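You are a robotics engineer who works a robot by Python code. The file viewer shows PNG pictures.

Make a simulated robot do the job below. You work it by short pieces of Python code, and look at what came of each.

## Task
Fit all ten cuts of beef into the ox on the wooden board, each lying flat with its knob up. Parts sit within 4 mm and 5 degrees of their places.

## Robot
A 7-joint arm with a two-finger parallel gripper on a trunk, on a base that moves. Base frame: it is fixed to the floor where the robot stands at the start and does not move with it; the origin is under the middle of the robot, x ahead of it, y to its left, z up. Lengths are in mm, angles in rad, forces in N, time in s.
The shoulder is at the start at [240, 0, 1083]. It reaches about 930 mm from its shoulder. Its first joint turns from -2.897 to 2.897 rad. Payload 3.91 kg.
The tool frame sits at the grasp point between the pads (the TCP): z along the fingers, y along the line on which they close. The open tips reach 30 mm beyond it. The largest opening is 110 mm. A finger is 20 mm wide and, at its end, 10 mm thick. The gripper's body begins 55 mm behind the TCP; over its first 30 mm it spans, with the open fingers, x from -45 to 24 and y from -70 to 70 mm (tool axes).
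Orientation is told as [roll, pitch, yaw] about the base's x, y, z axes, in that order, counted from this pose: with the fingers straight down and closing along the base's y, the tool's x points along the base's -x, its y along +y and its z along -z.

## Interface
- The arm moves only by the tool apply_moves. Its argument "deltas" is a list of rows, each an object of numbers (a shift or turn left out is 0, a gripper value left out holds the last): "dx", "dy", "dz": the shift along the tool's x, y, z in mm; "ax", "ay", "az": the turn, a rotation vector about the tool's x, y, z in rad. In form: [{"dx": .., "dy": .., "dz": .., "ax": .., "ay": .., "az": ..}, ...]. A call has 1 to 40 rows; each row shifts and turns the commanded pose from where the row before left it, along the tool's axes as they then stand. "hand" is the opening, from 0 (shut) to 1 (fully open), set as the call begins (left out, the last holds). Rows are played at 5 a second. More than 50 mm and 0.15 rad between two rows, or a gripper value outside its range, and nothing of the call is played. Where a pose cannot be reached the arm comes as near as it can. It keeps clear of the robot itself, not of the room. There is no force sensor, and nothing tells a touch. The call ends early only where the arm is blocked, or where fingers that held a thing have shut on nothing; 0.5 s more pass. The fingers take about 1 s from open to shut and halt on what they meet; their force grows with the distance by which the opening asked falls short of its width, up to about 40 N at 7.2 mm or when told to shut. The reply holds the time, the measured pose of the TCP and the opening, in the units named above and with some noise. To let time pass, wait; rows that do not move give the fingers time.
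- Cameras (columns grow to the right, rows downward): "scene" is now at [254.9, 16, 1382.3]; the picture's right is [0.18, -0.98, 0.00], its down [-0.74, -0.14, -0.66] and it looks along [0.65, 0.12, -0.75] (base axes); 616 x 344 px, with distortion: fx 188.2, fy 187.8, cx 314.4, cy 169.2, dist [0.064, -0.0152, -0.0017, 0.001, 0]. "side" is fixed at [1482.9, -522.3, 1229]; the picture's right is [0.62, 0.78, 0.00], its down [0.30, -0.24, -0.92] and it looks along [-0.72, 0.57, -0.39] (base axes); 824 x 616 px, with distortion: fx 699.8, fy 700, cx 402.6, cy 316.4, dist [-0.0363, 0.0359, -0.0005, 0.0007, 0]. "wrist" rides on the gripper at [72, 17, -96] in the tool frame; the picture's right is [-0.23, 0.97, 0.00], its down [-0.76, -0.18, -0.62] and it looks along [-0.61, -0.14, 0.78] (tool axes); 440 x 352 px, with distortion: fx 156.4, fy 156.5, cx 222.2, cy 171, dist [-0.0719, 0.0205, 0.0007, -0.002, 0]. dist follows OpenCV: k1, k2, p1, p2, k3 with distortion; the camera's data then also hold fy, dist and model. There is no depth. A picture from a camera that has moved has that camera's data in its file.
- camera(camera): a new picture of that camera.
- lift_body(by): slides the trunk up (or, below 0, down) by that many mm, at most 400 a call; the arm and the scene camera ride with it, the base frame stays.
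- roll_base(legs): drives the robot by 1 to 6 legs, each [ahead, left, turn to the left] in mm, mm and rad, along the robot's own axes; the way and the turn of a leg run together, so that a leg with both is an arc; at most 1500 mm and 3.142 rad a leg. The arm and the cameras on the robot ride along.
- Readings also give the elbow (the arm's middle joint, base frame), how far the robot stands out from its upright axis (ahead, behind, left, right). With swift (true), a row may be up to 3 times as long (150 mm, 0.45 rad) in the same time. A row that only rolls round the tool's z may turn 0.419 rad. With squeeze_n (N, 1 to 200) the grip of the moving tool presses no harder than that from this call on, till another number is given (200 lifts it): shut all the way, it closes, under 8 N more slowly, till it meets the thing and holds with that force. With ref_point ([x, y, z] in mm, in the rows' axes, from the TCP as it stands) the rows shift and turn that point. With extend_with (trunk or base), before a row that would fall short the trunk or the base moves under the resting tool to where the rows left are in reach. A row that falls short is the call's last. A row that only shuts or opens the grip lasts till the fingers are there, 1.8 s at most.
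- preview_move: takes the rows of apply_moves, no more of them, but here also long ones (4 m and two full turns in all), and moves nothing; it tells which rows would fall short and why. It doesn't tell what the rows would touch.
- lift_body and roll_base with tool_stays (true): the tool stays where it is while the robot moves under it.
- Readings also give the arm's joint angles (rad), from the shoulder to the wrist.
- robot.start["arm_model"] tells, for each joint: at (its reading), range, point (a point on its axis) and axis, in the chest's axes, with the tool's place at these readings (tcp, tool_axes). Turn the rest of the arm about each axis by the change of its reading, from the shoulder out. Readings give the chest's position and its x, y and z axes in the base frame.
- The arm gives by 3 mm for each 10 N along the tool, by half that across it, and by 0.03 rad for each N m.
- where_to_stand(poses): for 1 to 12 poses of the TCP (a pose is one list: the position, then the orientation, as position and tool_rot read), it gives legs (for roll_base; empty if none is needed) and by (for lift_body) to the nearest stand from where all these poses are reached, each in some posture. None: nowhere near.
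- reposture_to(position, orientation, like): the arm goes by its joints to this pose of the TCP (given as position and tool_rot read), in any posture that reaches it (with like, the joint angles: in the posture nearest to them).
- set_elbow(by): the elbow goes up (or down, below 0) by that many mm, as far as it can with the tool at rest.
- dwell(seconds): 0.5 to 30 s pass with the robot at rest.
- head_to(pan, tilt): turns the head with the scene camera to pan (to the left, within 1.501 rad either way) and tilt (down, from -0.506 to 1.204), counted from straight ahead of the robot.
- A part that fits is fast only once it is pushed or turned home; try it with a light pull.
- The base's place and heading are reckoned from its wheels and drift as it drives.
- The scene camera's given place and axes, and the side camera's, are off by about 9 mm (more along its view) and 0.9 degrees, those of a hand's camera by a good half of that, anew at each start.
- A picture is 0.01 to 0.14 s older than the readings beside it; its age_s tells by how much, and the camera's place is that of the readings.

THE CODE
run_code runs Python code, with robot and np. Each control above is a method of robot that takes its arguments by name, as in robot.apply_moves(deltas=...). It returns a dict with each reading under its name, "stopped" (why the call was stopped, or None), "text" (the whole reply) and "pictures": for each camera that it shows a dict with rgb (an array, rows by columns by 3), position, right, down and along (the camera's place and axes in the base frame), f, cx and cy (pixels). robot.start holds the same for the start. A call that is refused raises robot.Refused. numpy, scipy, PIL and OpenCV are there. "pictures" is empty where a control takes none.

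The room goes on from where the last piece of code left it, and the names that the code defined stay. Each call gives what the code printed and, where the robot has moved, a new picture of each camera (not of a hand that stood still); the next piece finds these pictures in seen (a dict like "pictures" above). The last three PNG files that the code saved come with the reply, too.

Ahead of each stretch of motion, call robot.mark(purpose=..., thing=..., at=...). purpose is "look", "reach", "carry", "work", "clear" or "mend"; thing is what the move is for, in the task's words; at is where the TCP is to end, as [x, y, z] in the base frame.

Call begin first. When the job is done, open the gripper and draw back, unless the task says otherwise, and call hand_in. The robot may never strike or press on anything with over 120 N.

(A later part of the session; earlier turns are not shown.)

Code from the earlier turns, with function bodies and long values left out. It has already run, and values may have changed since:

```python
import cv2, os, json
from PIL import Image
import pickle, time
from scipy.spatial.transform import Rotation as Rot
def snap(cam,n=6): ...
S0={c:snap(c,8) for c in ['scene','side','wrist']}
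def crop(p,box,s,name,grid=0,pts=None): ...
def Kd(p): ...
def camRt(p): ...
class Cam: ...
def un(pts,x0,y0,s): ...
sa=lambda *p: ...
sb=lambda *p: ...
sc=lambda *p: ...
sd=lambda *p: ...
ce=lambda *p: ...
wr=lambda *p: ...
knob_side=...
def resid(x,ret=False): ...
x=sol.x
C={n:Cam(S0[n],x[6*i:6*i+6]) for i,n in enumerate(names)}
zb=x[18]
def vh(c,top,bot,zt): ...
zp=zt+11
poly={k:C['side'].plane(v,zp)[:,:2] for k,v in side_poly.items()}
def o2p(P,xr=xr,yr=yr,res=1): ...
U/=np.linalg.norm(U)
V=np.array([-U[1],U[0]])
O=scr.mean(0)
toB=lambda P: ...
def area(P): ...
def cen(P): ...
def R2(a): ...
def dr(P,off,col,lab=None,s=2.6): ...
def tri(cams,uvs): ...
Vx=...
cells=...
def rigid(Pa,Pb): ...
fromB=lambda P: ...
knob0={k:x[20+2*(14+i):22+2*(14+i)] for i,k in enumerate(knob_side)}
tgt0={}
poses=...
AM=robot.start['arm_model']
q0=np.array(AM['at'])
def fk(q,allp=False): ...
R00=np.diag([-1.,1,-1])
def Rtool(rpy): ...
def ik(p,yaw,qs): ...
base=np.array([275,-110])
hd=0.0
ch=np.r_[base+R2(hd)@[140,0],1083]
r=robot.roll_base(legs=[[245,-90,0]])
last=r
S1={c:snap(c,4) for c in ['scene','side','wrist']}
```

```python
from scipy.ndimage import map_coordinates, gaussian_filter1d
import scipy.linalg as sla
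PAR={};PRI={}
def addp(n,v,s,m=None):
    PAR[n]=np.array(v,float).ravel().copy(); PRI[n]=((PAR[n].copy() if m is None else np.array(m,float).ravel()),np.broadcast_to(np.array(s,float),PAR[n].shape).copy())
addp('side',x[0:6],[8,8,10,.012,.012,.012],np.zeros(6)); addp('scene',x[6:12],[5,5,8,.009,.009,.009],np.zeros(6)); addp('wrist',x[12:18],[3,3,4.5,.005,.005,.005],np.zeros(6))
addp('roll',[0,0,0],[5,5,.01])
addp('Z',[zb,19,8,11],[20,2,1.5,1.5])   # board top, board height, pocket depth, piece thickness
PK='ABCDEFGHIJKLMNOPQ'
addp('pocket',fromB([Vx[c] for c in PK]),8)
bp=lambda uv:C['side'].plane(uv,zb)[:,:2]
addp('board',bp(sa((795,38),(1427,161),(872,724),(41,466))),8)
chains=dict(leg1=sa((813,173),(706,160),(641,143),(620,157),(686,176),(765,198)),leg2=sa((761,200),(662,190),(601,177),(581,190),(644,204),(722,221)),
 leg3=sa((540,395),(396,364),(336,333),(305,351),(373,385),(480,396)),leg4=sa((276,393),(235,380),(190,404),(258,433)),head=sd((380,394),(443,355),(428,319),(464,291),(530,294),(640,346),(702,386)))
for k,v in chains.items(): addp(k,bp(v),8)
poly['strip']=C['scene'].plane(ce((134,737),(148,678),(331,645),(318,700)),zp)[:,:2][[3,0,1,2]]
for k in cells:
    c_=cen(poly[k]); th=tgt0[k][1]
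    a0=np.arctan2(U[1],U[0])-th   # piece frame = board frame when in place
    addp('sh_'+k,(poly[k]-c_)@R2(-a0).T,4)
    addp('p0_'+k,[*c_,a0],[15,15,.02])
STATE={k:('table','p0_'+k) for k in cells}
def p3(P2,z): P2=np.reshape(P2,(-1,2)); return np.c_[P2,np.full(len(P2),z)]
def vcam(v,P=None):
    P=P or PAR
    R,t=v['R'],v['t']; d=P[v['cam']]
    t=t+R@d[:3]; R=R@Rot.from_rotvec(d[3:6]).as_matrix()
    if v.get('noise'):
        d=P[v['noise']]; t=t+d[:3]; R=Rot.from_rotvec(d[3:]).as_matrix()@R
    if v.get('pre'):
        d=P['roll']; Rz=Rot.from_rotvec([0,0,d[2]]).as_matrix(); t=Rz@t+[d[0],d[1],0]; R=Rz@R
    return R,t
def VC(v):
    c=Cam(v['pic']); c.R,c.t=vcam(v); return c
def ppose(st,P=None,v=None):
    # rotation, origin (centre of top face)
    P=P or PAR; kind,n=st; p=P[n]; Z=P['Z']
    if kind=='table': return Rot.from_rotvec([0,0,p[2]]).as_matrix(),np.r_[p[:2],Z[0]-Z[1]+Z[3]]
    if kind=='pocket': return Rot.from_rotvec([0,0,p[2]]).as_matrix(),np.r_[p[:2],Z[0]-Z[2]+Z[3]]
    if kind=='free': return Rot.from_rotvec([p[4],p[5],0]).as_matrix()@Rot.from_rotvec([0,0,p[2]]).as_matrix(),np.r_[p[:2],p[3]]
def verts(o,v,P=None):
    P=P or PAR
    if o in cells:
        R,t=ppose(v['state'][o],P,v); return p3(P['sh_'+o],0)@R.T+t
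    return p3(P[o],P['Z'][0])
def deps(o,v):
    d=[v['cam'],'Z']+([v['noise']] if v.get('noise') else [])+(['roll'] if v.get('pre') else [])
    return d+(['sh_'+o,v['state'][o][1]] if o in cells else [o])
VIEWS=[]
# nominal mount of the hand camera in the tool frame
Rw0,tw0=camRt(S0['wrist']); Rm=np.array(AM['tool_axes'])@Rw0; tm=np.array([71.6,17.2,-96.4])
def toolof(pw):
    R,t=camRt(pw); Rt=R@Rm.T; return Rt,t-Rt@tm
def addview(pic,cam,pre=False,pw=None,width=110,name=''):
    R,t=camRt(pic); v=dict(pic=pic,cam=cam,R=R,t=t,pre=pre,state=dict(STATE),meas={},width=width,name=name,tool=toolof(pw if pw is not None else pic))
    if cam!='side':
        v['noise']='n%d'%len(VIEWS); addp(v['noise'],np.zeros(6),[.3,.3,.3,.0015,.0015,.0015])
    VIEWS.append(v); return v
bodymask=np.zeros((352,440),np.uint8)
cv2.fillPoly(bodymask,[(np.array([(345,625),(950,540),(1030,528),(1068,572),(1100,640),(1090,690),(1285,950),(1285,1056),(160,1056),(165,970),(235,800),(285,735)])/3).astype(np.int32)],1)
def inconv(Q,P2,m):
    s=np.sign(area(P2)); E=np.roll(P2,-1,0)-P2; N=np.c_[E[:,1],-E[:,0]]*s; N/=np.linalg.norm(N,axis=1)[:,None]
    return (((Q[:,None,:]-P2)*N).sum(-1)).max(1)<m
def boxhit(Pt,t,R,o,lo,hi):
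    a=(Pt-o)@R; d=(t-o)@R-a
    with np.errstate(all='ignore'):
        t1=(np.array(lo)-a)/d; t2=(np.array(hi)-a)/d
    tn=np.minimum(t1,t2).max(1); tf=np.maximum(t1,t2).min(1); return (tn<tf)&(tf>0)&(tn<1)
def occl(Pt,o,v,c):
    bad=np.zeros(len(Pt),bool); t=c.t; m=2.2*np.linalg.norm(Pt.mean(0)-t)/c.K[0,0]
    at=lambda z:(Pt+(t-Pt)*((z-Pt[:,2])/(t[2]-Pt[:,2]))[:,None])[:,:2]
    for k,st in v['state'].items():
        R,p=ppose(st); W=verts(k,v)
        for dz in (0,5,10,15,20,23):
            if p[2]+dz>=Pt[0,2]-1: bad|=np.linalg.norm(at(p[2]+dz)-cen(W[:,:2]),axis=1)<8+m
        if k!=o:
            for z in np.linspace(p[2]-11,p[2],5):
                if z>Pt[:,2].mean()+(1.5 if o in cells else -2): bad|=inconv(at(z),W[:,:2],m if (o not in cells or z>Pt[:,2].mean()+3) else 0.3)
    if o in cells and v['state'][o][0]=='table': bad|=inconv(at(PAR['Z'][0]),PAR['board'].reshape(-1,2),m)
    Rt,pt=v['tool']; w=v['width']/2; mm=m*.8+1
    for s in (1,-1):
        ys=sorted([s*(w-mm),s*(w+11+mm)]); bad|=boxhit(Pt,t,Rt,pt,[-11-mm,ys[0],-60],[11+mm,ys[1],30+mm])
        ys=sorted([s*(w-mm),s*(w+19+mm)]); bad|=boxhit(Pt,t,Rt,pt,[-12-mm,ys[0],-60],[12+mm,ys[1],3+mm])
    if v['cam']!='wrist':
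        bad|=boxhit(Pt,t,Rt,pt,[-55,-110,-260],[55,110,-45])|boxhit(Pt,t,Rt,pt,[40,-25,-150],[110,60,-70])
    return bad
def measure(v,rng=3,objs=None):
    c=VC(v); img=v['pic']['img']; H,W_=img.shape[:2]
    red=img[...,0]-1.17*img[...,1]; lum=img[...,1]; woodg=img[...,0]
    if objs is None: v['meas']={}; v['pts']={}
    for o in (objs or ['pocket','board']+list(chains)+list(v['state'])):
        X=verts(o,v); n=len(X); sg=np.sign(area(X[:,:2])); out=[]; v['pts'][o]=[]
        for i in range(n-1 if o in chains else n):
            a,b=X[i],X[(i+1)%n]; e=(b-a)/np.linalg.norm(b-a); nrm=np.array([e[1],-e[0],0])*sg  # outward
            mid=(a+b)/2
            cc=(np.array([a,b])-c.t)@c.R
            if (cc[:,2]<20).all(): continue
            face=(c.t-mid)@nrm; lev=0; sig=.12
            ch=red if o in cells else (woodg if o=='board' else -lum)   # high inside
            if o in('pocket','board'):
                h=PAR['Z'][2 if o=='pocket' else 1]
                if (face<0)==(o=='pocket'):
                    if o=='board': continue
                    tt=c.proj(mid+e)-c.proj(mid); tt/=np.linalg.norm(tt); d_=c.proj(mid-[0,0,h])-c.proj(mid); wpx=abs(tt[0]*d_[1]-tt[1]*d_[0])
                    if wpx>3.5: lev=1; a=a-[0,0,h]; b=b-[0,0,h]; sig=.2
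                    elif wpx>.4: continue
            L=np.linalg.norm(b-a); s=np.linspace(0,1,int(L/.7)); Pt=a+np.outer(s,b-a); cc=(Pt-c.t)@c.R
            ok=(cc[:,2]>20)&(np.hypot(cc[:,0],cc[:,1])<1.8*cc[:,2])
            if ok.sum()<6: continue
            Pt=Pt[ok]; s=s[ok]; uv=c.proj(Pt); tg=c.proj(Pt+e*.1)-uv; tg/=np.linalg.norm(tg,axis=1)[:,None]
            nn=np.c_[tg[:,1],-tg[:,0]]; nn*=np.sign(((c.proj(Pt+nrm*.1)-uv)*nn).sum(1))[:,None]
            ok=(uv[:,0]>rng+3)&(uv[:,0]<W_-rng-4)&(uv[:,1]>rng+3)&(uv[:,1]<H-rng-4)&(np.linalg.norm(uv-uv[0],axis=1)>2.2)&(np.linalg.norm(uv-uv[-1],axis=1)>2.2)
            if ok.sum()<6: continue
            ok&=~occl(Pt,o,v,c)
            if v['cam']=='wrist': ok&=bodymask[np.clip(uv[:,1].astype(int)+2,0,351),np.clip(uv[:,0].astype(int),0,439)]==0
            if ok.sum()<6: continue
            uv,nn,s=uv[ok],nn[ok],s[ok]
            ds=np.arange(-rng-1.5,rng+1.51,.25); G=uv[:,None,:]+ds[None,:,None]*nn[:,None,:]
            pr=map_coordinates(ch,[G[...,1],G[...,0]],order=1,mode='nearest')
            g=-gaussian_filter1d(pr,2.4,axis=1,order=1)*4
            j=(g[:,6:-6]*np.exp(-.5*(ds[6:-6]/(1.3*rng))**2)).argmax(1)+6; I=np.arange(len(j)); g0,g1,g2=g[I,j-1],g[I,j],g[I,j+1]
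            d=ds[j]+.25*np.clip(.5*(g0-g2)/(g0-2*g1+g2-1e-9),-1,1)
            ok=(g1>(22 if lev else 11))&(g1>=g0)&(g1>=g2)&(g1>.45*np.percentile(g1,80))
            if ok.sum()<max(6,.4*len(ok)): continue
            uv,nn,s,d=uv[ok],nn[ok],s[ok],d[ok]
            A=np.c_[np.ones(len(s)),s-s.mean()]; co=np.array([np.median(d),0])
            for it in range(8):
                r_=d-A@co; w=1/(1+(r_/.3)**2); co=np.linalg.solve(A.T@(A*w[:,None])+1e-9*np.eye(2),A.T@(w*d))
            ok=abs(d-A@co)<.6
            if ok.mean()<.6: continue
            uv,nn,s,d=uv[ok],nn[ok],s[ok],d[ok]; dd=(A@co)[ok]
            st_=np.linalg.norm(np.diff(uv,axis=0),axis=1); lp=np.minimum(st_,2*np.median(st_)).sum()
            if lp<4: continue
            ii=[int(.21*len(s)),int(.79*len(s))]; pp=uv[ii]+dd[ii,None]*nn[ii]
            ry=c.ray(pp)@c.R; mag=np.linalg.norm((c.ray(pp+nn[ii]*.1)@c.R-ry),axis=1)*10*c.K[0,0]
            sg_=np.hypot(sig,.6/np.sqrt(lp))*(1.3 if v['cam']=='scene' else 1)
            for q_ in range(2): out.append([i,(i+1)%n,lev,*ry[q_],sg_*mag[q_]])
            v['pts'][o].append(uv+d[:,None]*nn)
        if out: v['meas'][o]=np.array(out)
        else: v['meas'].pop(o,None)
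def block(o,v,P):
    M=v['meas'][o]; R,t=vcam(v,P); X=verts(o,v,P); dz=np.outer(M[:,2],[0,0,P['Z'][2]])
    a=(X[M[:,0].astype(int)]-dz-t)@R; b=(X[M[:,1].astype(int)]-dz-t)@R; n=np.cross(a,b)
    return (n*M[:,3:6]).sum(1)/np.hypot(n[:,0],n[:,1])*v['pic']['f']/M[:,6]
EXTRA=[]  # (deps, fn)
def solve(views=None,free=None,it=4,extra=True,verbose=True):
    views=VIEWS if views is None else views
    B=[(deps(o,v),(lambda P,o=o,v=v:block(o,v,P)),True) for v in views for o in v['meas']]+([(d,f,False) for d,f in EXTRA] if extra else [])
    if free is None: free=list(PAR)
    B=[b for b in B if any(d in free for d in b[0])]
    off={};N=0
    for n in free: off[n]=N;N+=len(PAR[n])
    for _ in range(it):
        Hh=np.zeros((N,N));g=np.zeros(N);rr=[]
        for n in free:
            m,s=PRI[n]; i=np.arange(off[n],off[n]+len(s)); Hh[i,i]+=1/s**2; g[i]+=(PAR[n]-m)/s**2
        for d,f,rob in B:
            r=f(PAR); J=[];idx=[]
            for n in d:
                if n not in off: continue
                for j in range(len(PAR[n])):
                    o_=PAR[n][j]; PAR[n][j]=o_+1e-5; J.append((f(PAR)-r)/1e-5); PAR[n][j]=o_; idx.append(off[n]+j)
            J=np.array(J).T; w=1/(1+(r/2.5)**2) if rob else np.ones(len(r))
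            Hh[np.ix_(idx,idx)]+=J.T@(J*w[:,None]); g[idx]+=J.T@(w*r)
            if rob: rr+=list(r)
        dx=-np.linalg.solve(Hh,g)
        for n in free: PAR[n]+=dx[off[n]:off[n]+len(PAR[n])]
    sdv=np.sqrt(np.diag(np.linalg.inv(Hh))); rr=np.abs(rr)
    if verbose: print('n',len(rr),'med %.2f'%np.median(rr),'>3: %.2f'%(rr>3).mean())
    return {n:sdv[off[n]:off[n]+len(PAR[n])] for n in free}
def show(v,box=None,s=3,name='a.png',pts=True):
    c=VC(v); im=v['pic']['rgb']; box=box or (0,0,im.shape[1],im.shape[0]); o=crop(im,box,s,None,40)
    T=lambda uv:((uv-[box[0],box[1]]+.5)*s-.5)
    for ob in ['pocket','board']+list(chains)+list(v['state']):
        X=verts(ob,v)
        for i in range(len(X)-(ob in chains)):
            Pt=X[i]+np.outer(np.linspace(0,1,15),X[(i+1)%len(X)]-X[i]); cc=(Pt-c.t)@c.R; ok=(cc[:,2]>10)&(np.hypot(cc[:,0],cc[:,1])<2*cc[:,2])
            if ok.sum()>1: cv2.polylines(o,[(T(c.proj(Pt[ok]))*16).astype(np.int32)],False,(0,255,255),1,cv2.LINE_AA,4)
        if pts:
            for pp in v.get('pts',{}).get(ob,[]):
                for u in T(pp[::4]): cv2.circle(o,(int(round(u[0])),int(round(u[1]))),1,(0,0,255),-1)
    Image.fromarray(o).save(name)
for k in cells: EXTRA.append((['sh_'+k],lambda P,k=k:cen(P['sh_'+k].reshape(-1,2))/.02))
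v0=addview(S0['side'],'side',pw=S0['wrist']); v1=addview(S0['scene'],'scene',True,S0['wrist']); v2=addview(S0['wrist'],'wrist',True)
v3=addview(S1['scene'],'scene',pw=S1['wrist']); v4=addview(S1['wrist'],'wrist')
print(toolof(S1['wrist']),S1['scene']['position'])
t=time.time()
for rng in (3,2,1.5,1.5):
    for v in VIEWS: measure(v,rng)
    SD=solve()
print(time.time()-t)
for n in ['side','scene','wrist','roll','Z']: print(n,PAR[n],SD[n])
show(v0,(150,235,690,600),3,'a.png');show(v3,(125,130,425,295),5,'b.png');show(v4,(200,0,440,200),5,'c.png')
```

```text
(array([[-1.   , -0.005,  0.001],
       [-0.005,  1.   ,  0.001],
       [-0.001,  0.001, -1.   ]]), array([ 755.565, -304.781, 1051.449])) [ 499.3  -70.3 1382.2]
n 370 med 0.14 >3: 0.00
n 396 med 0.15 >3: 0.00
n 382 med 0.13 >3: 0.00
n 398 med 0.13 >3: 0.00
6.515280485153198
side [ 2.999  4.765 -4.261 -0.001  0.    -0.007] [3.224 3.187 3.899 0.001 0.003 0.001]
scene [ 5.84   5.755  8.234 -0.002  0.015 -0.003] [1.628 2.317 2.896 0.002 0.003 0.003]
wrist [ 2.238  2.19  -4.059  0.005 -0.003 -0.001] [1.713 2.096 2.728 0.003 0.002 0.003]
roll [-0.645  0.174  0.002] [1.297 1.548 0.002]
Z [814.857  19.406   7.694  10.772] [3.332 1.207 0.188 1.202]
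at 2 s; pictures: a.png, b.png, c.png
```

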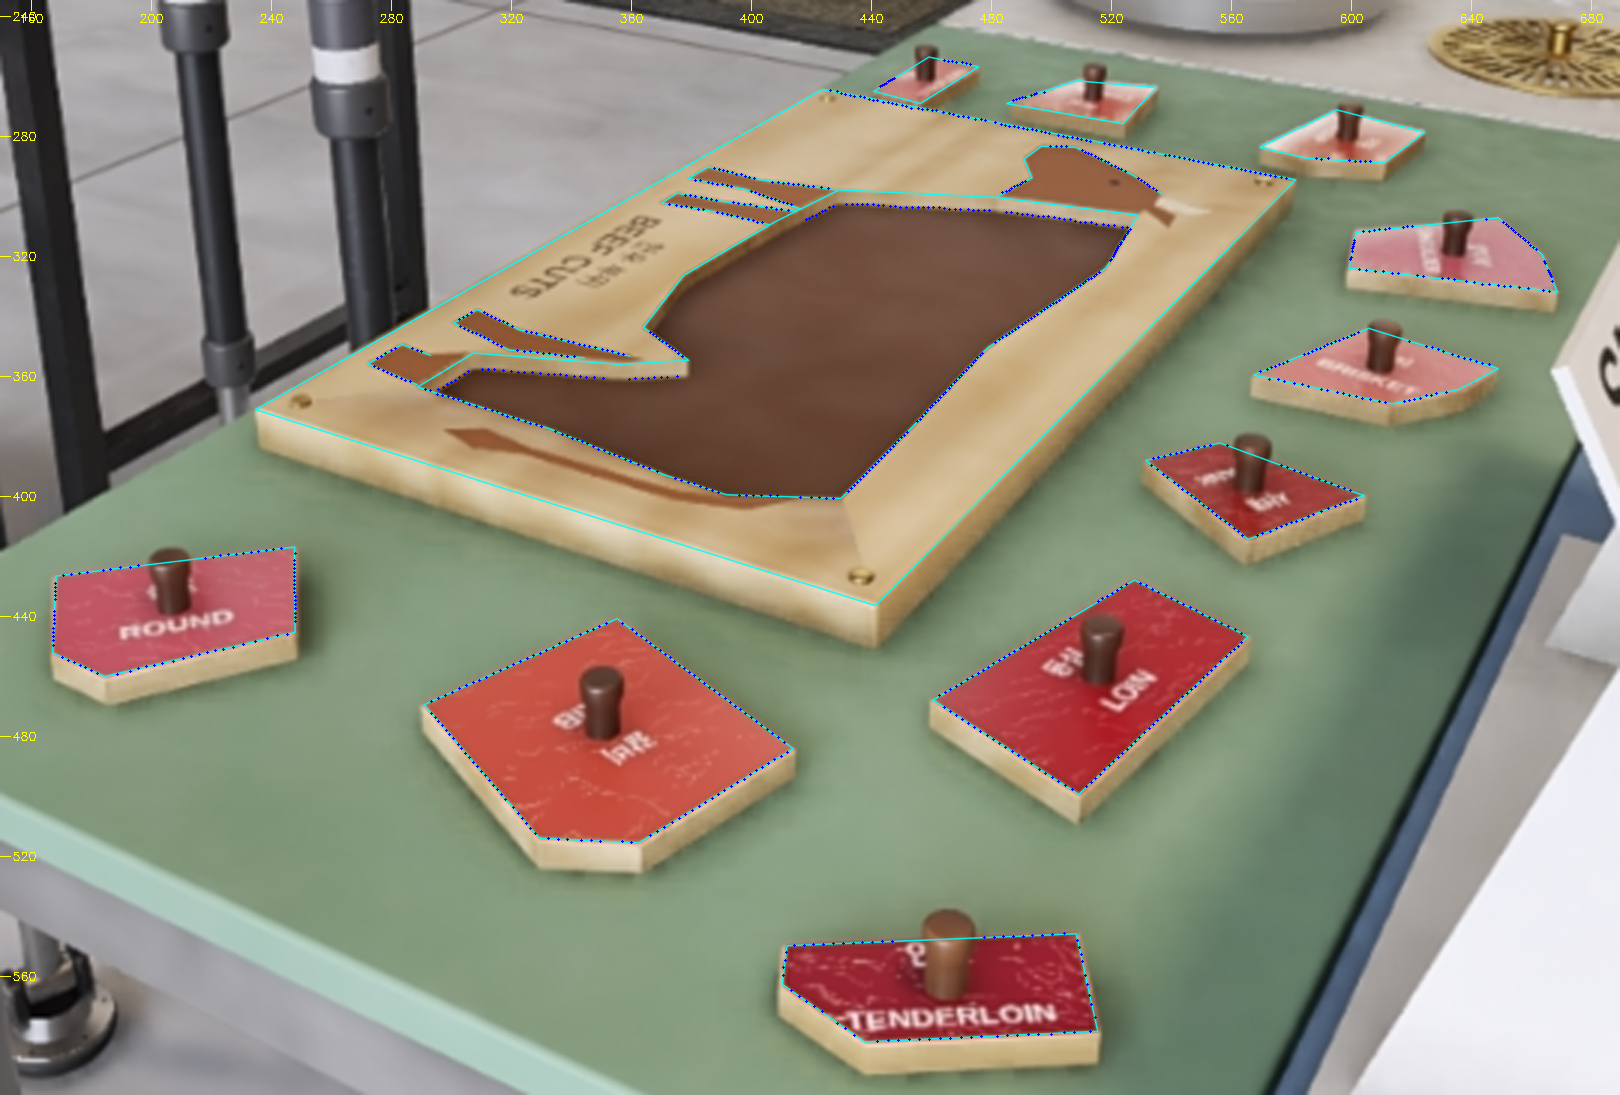

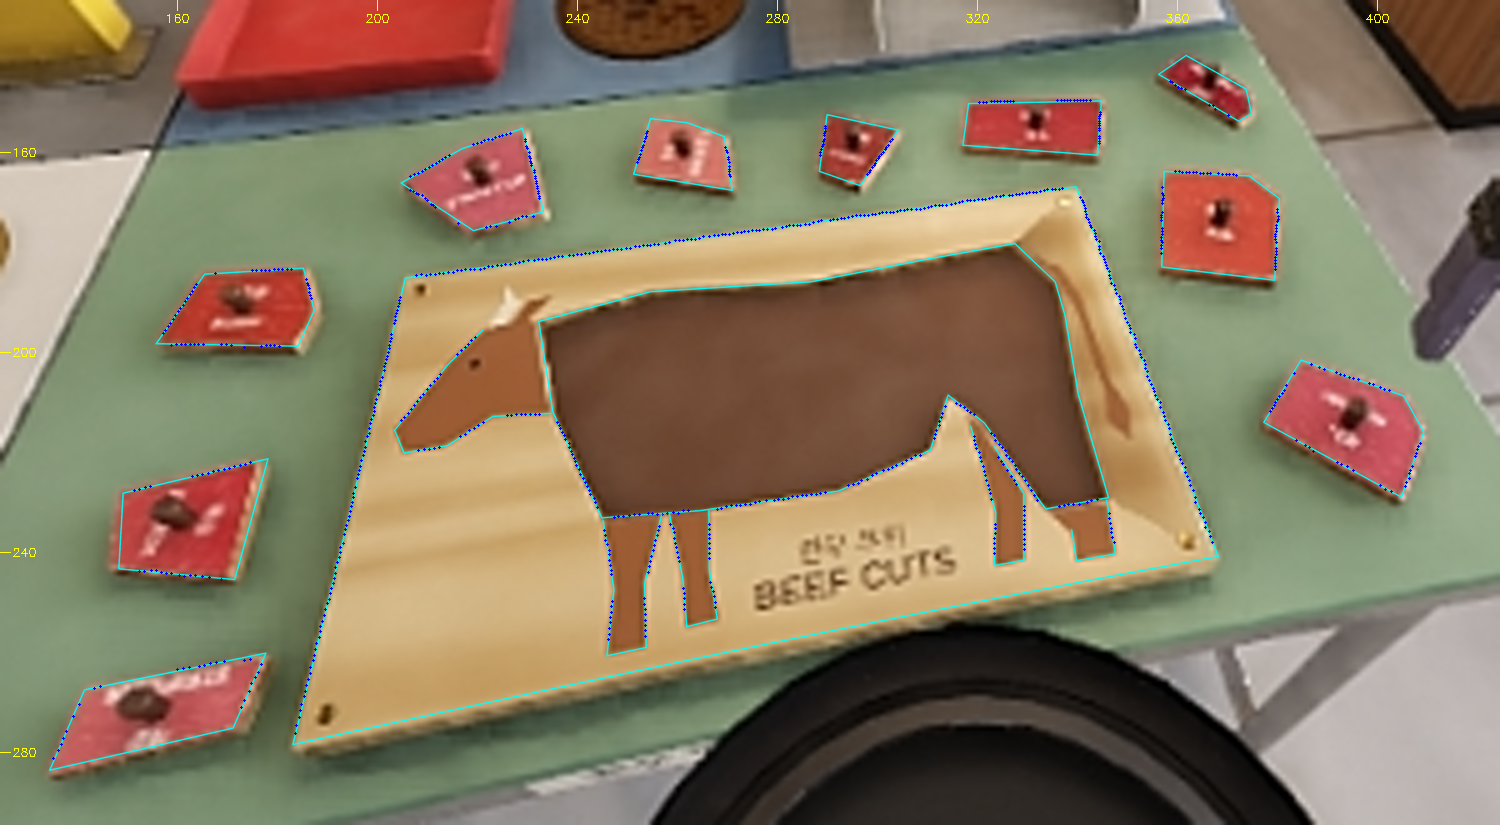

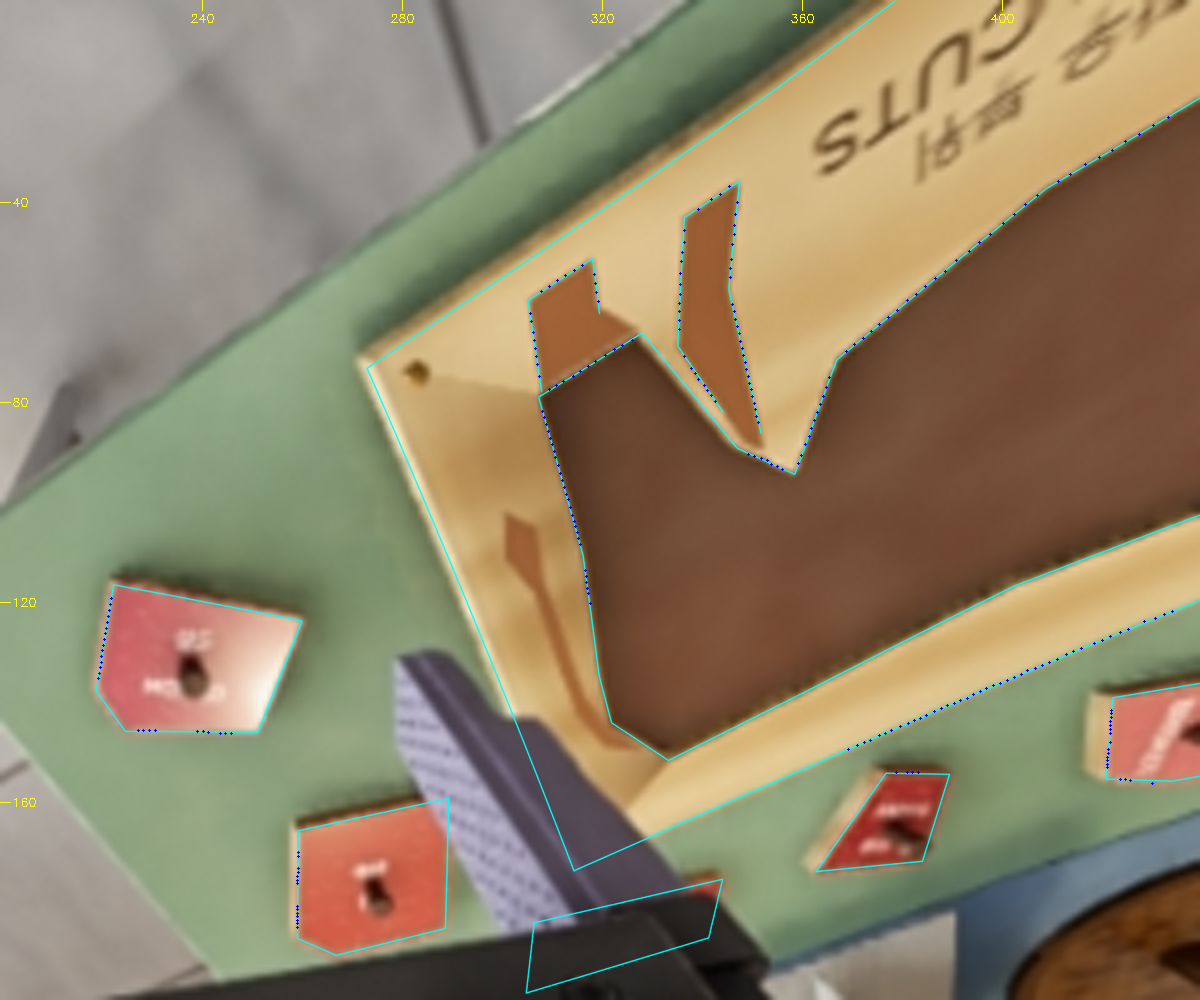

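```python
from scipy.spatial.transform import Slerp
def yawof(R): M=R@R00.T; return np.arctan2(M[1,0],M[0,0])
NOW=dict(R=toolof(S1['wrist'])[0],p=toolof(S1['wrist'])[1],yaw=0.005,width=110)
LOG=[]
def curve(pts,rad):
    pts=[np.array(p,float) for p in pts]; out=[pts[0]]
    for i in range(1,len(pts)-1):
        a,b,c=pts[i-1],pts[i],pts[i+1]; la,lc=np.linalg.norm(b-a),np.linalg.norm(c-b)
        A=b+(a-b)/la*min(rad,la*(.6 if i==1 else .5)); Cc=b+(c-b)/lc*min(rad,lc*(.8 if i==len(pts)-2 else .5))
        out+=[(1-t)**2*A+2*t*(1-t)*b+t*t*Cc for t in np.linspace(0,1,15)]
    return np.array(out+[pts[-1]])
def plan(pts,yaw,vmax=45,rad=60,turn=(0,1),n=None,level=True):
    Cv=curve([NOW['p']]+list(pts),rad); s=np.r_[0,np.cumsum(np.linalg.norm(np.diff(Cv,axis=0),axis=1))]
    y0=NOW['yaw']; tilt=Rot.from_matrix(NOW['R']@Rtool([0,0,y0]).T).as_rotvec()
    def ease(t,a=.3):
        t=np.clip(t,0,1); return np.where(t<a,t*t/(2*a),np.where(t>1-a,1-a-(1-t)**2/(2*a),t-a/2))/(1-a)
    for N in ([n] if n else range(2,41)):
        t=np.arange(N+1)/N; ss=ease(t)*s[-1]; Pp=np.c_[tuple(np.interp(ss,s,Cv[:,i]) for i in range(3))]
        f=ease((t-turn[0])/(turn[1]-turn[0]),.15)
        if np.diff(ss).max()<=vmax and np.diff(f).max()*abs(yaw-y0)<=.145: break
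    Rs=[Rot.from_rotvec(tilt*((1-a) if level else 1)).as_matrix()@Rtool([0,0,y0+a*(yaw-y0)]) for a in f]; rows=[]
    for i in range(N):
        d=Rs[i].T@(Pp[i+1]-Pp[i]); a=Rot.from_matrix(Rs[i].T@Rs[i+1]).as_rotvec()
        rows.append(dict(zip(['dx','dy','dz','ax','ay','az'],[round(float(q),3) for q in d]+[round(float(q),5) for q in a])))
    return rows
def after(r,yaw=None,tgt=None):
    global last,PIC
    last=r; PIC={c:snap(c,n) for c,n in (('wrist',8),('side',2),('scene',2))}
    R,p=toolof(PIC['wrist']); y=yawof(R); ref=NOW['yaw'] if yaw is None else yaw; y+=2*np.pi*np.round((ref-y)/2/np.pi)
    NOW.update(R=R,p=p,yaw=y,width=r['width']); LOG.append(({k:v for k,v in r.items() if k!='pictures'},dict(NOW),tgt))
    print('stopped:',r['stopped'],'| t',r['clock'],'read',r['position'],r['tool_rot'],'w',r['width'],'\n  by cam',p.round(2),Rot.from_matrix(R@R00.T).as_euler('xyz').round(4),'err',None if tgt is None else ((p-tgt).round(2),round(y-yaw,4)),'\n  q',r['joint angles'],'elbow',r['elbow'],'chest z',r['chest position'][2])
    extra=[l for l in r['text'].split('\n') if l.split(':')[0] not in r]
    if extra: print(extra)
def go(pts,yaw=None,hand=None,check=True,sq=None,**kw):
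    yaw=NOW['yaw'] if yaw is None else yaw
    rows=plan(pts,yaw,**kw)
    if check:
        pv=robot.preview_move(deltas=rows); print('preview:',pv['text'])
        if check=='only': return pv
    a={} if hand is None else dict(hand=hand)
    if sq: a['squeeze_n']=sq
    r=robot.apply_moves(deltas=rows,**a); after(r,yaw,np.array(pts[-1],float)); return r
def ptop(k): return ppose(STATE[k])[1]
k='shank'; T=ptop(k)+[0,0,85]; print(T)
pv=go([T+[-20,-30,60],T],np.radians(-20),check='only'); print({a:b for a,b in pv.items()})
```

```text
[1026.969   95.926  891.224]
preview: every row is in reach
{'stopped': None, 'text': 'every row is in reach', 'every row is in reach': '', 'pictures': {}}
at 2 s; pictures: scene, wrist, side
```

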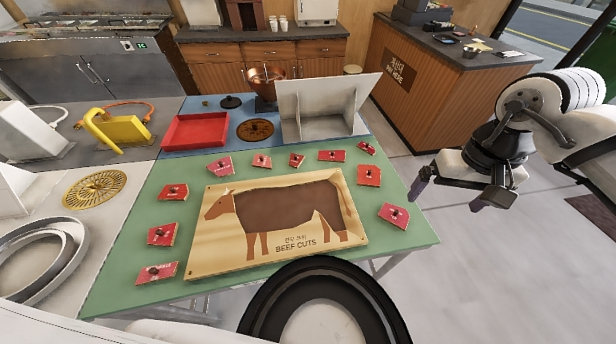

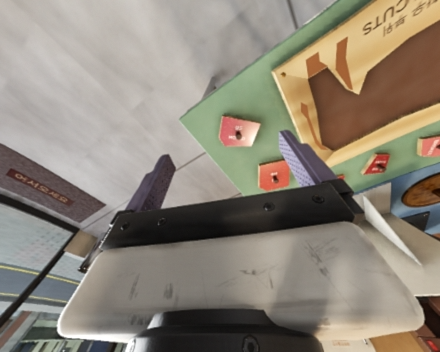

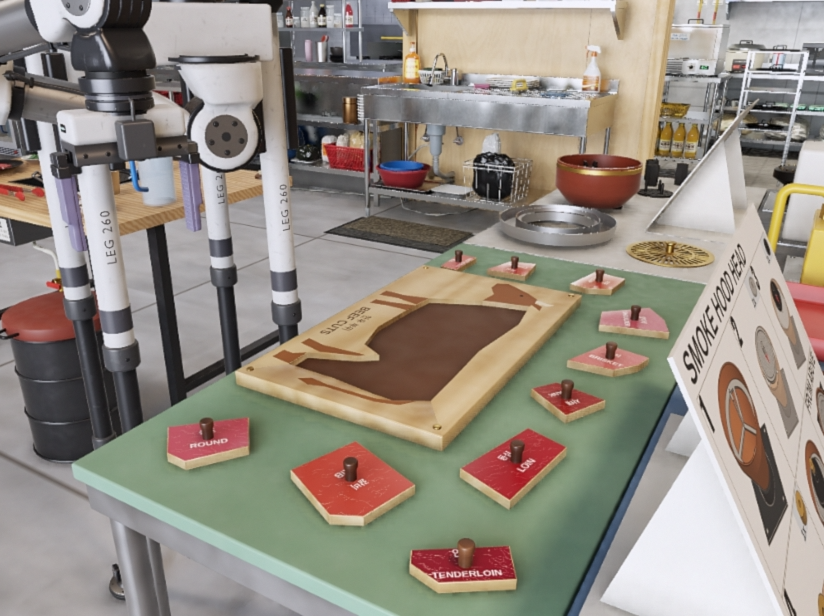

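```python
def go(pts,yaw=None,hand=None,check=True,sq=None,pre=(),post=(),**kw):
    yaw=NOW['yaw'] if yaw is None else yaw
    rows=list(pre)+plan(pts,yaw,**kw)+list(post)
    if check:
        pv=robot.preview_move(deltas=rows)
        if 'every row is in reach' not in pv['text']: raise RuntimeError(pv['text'])
    a={} if hand is None else dict(hand=hand)
    if sq: a['squeeze_n']=sq
    r=robot.apply_moves(deltas=rows,**a); print(len(rows),'rows'); after(r,yaw,np.array(pts[-1],float)); return r
robot.mark(purpose='reach',thing='shank cut of beef',at=list(ptop(k)+[0,0,34]))
go([T+[-20,-30,60],T],np.radians(-20),hand=.42)
def look(name,cams=('wrist',),rngs=(4,2,1.5)):
    vs=[addview(PIC[c],c,pw=PIC['wrist'],width=NOW['width'],name=name) for c in cams]
    for rng in rngs:
        for v in vs: measure(v,rng)
        global SD
        SD=solve(it=2)
    for n in ['wrist','Z']+[v['noise'] for v in vs if v.get('noise')]: print(n,PAR[n].round(4),SD[n].round(4))
    return vs
np.set_printoptions(precision=4,suppress=True,linewidth=170)
vs=look('hover shank'); show(vs[0],(0,0,440,260),4)
```

```text
17 rows
stopped: None | t 5.9 read [1028.2, 95.2, 891.1] [-0.005, 0.001, -0.348] w 45.7 
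  by cam [1027.59   96.11  891.01] [-0.004  0.001 -0.349] err (array([ 0.62,  0.19, -0.21]), np.float64(-0.0002)) 
  q [0.424, 1.73, -1.71, 1.504, -1.403, 1.447, -1.728] elbow [827.3, -200.6, 1134.4] chest z 1083.9
n 418 med 0.16 >3: 0.00
n 420 med 0.16 >3: 0.00
n 420 med 0.16 >3: 0.00
wrist [ 3.13    2.9415 -3.6958  0.0072 -0.0036 -0.0032] [1.1261 1.9665 2.511  0.0021 0.0013 0.0016]
Z [814.2898  19.3767   7.6402  10.7881] [2.9825 1.2062 0.1828 1.202 ]
n5 [ 0.0677  0.037   0.1885 -0.0003  0.0004  0.0006] [0.2961 0.2962 0.2821 0.0014 0.0014 0.0012]
at 6 s; pictures: scene, wrist, side, a.png
```

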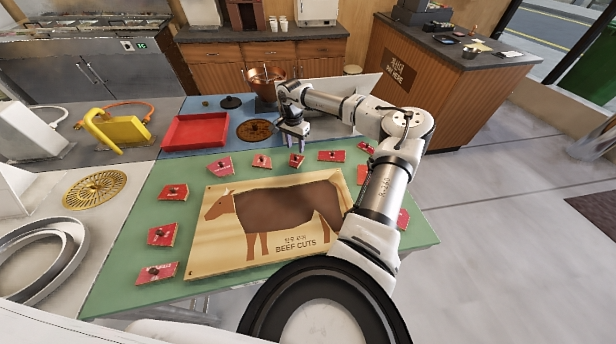

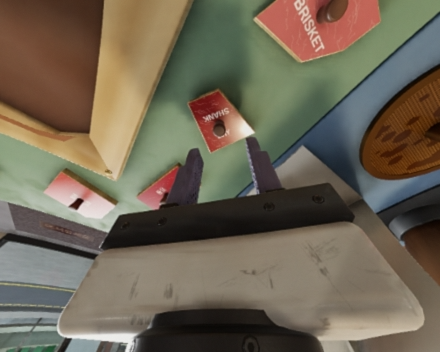

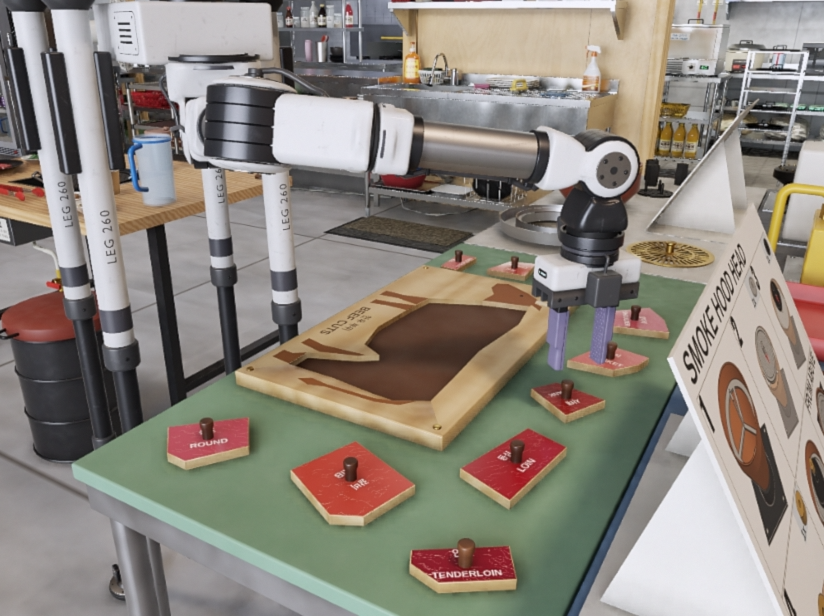

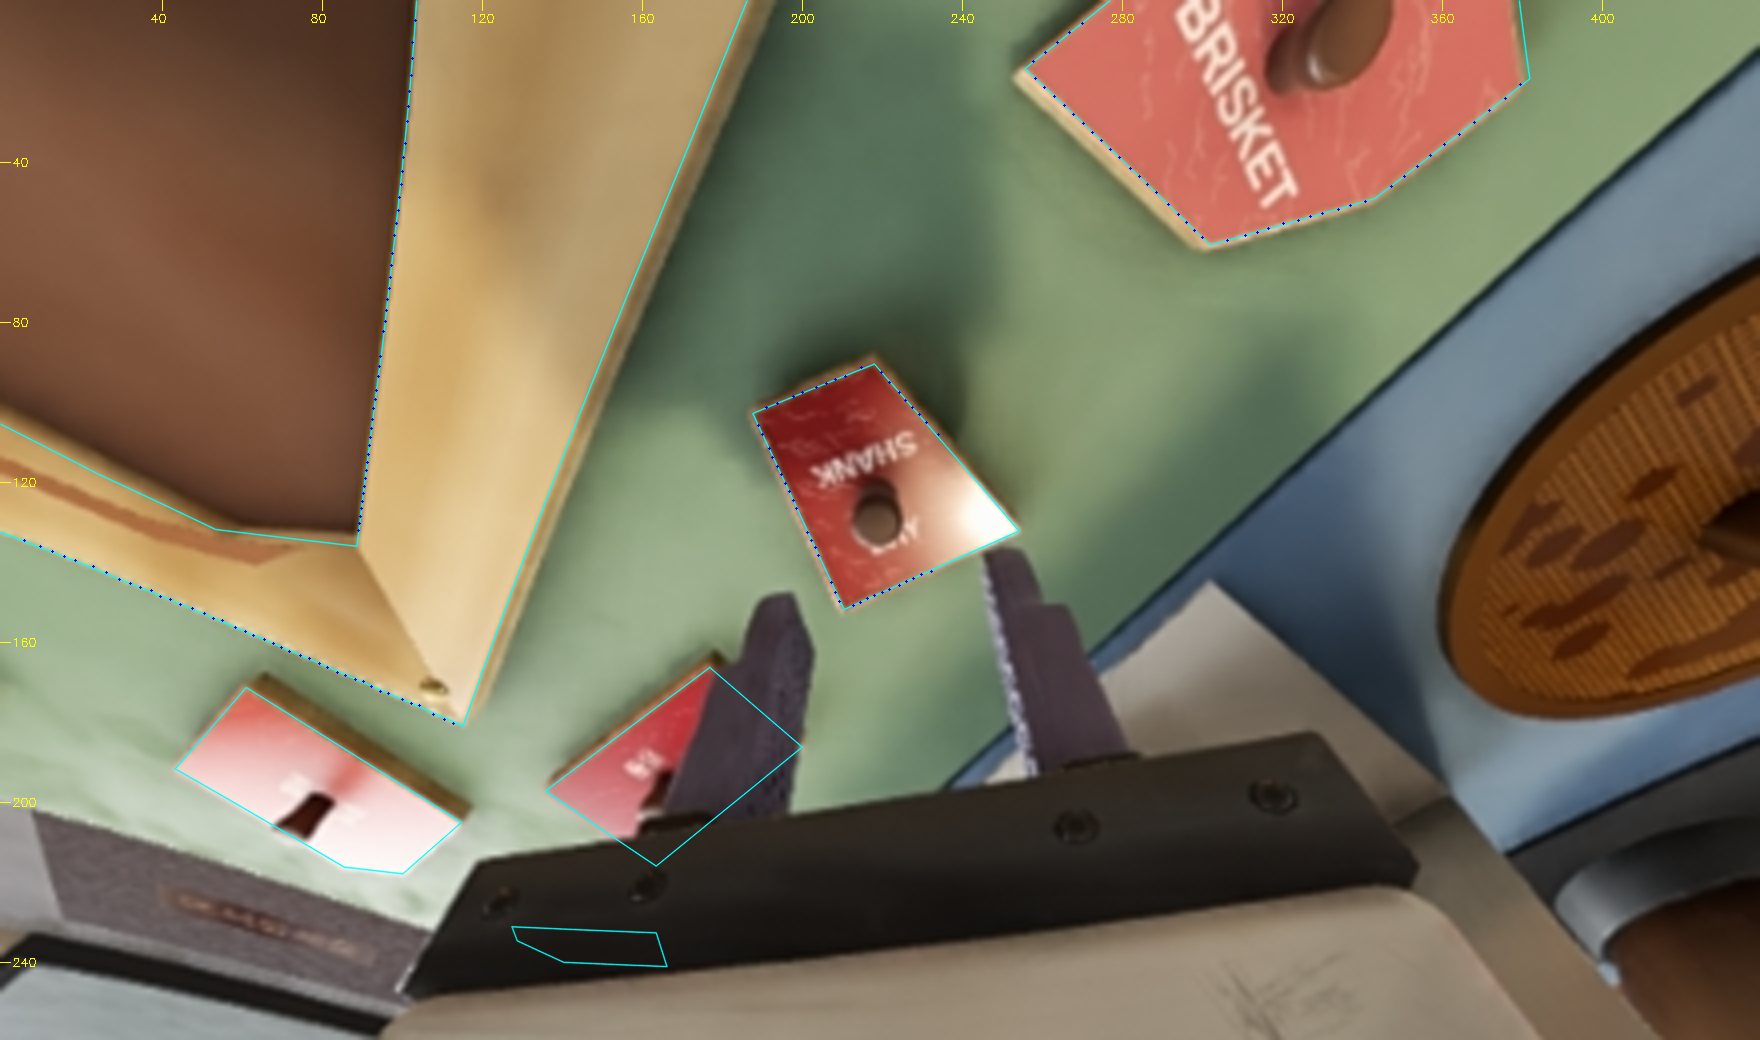

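```python
def fingers(w):
    L=[]
    for s in (1,-1):
        for xx in (-10,10):
            L.append([(xx,s*w/2,-30),(xx,s*w/2,30)]); L.append([(xx,s*w/2,30),(xx,s*(w/2+10),30)])
        L.append([(-10,s*w/2,30),(10,s*w/2,30)]); L.append([(-10,s*(w/2+10),30),(10,s*(w/2+10),30)])
    return np.array(L,float)
def knobl(k):
    R,p=ppose(STATE[k]); a=np.linspace(0,2*np.pi,20)
    return [np.c_[r*np.cos(a),r*np.sin(a),0*a+z]@R.T+p for r,z in((6.5,0),(7,22))]
def overlay(c,lines,box,s,name):
    o=crop(c.p['rgb'],box,s,None,10)
    for l in lines:
        l=np.asarray(l); l=np.linspace(l[0],l[1],8) if len(l)==2 else l
        cv2.polylines(o,[(((c.proj(l)-box[:2]+.5)*s-.5)*16).astype(np.int32)],False,(0,255,0),1,cv2.LINE_AA,4)
    if name: Image.fromarray(o).save(name)
    return o
H1=PIC
Fw=fingers(NOW['width'])@NOW['R'].T+NOW['p']
overlay(Cam(PIC['side'],PAR['side']),list(Fw)+knobl(k),(525,295,635,425),9,'a.png')
overlay(Cam(PIC['wrist'],PAR['wrist']),list(Fw)+knobl(k),(160,85,295,210),9,'b.png')
Rt,pt=toolof(S1['wrist']); Fw=fingers(110)@Rt.T+pt
a=overlay(Cam(S1['side'],PAR['side']),list(Fw),(40,150,240,260),8,None);b=overlay(Cam(S1['wrist'],PAR['wrist']),list(Fw),(125,120,325,215),8,None)
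Image.fromarray(np.vstack([a,b])).save('c.png')
```

```text
at 6 s; pictures: a.png, b.png, c.png
```

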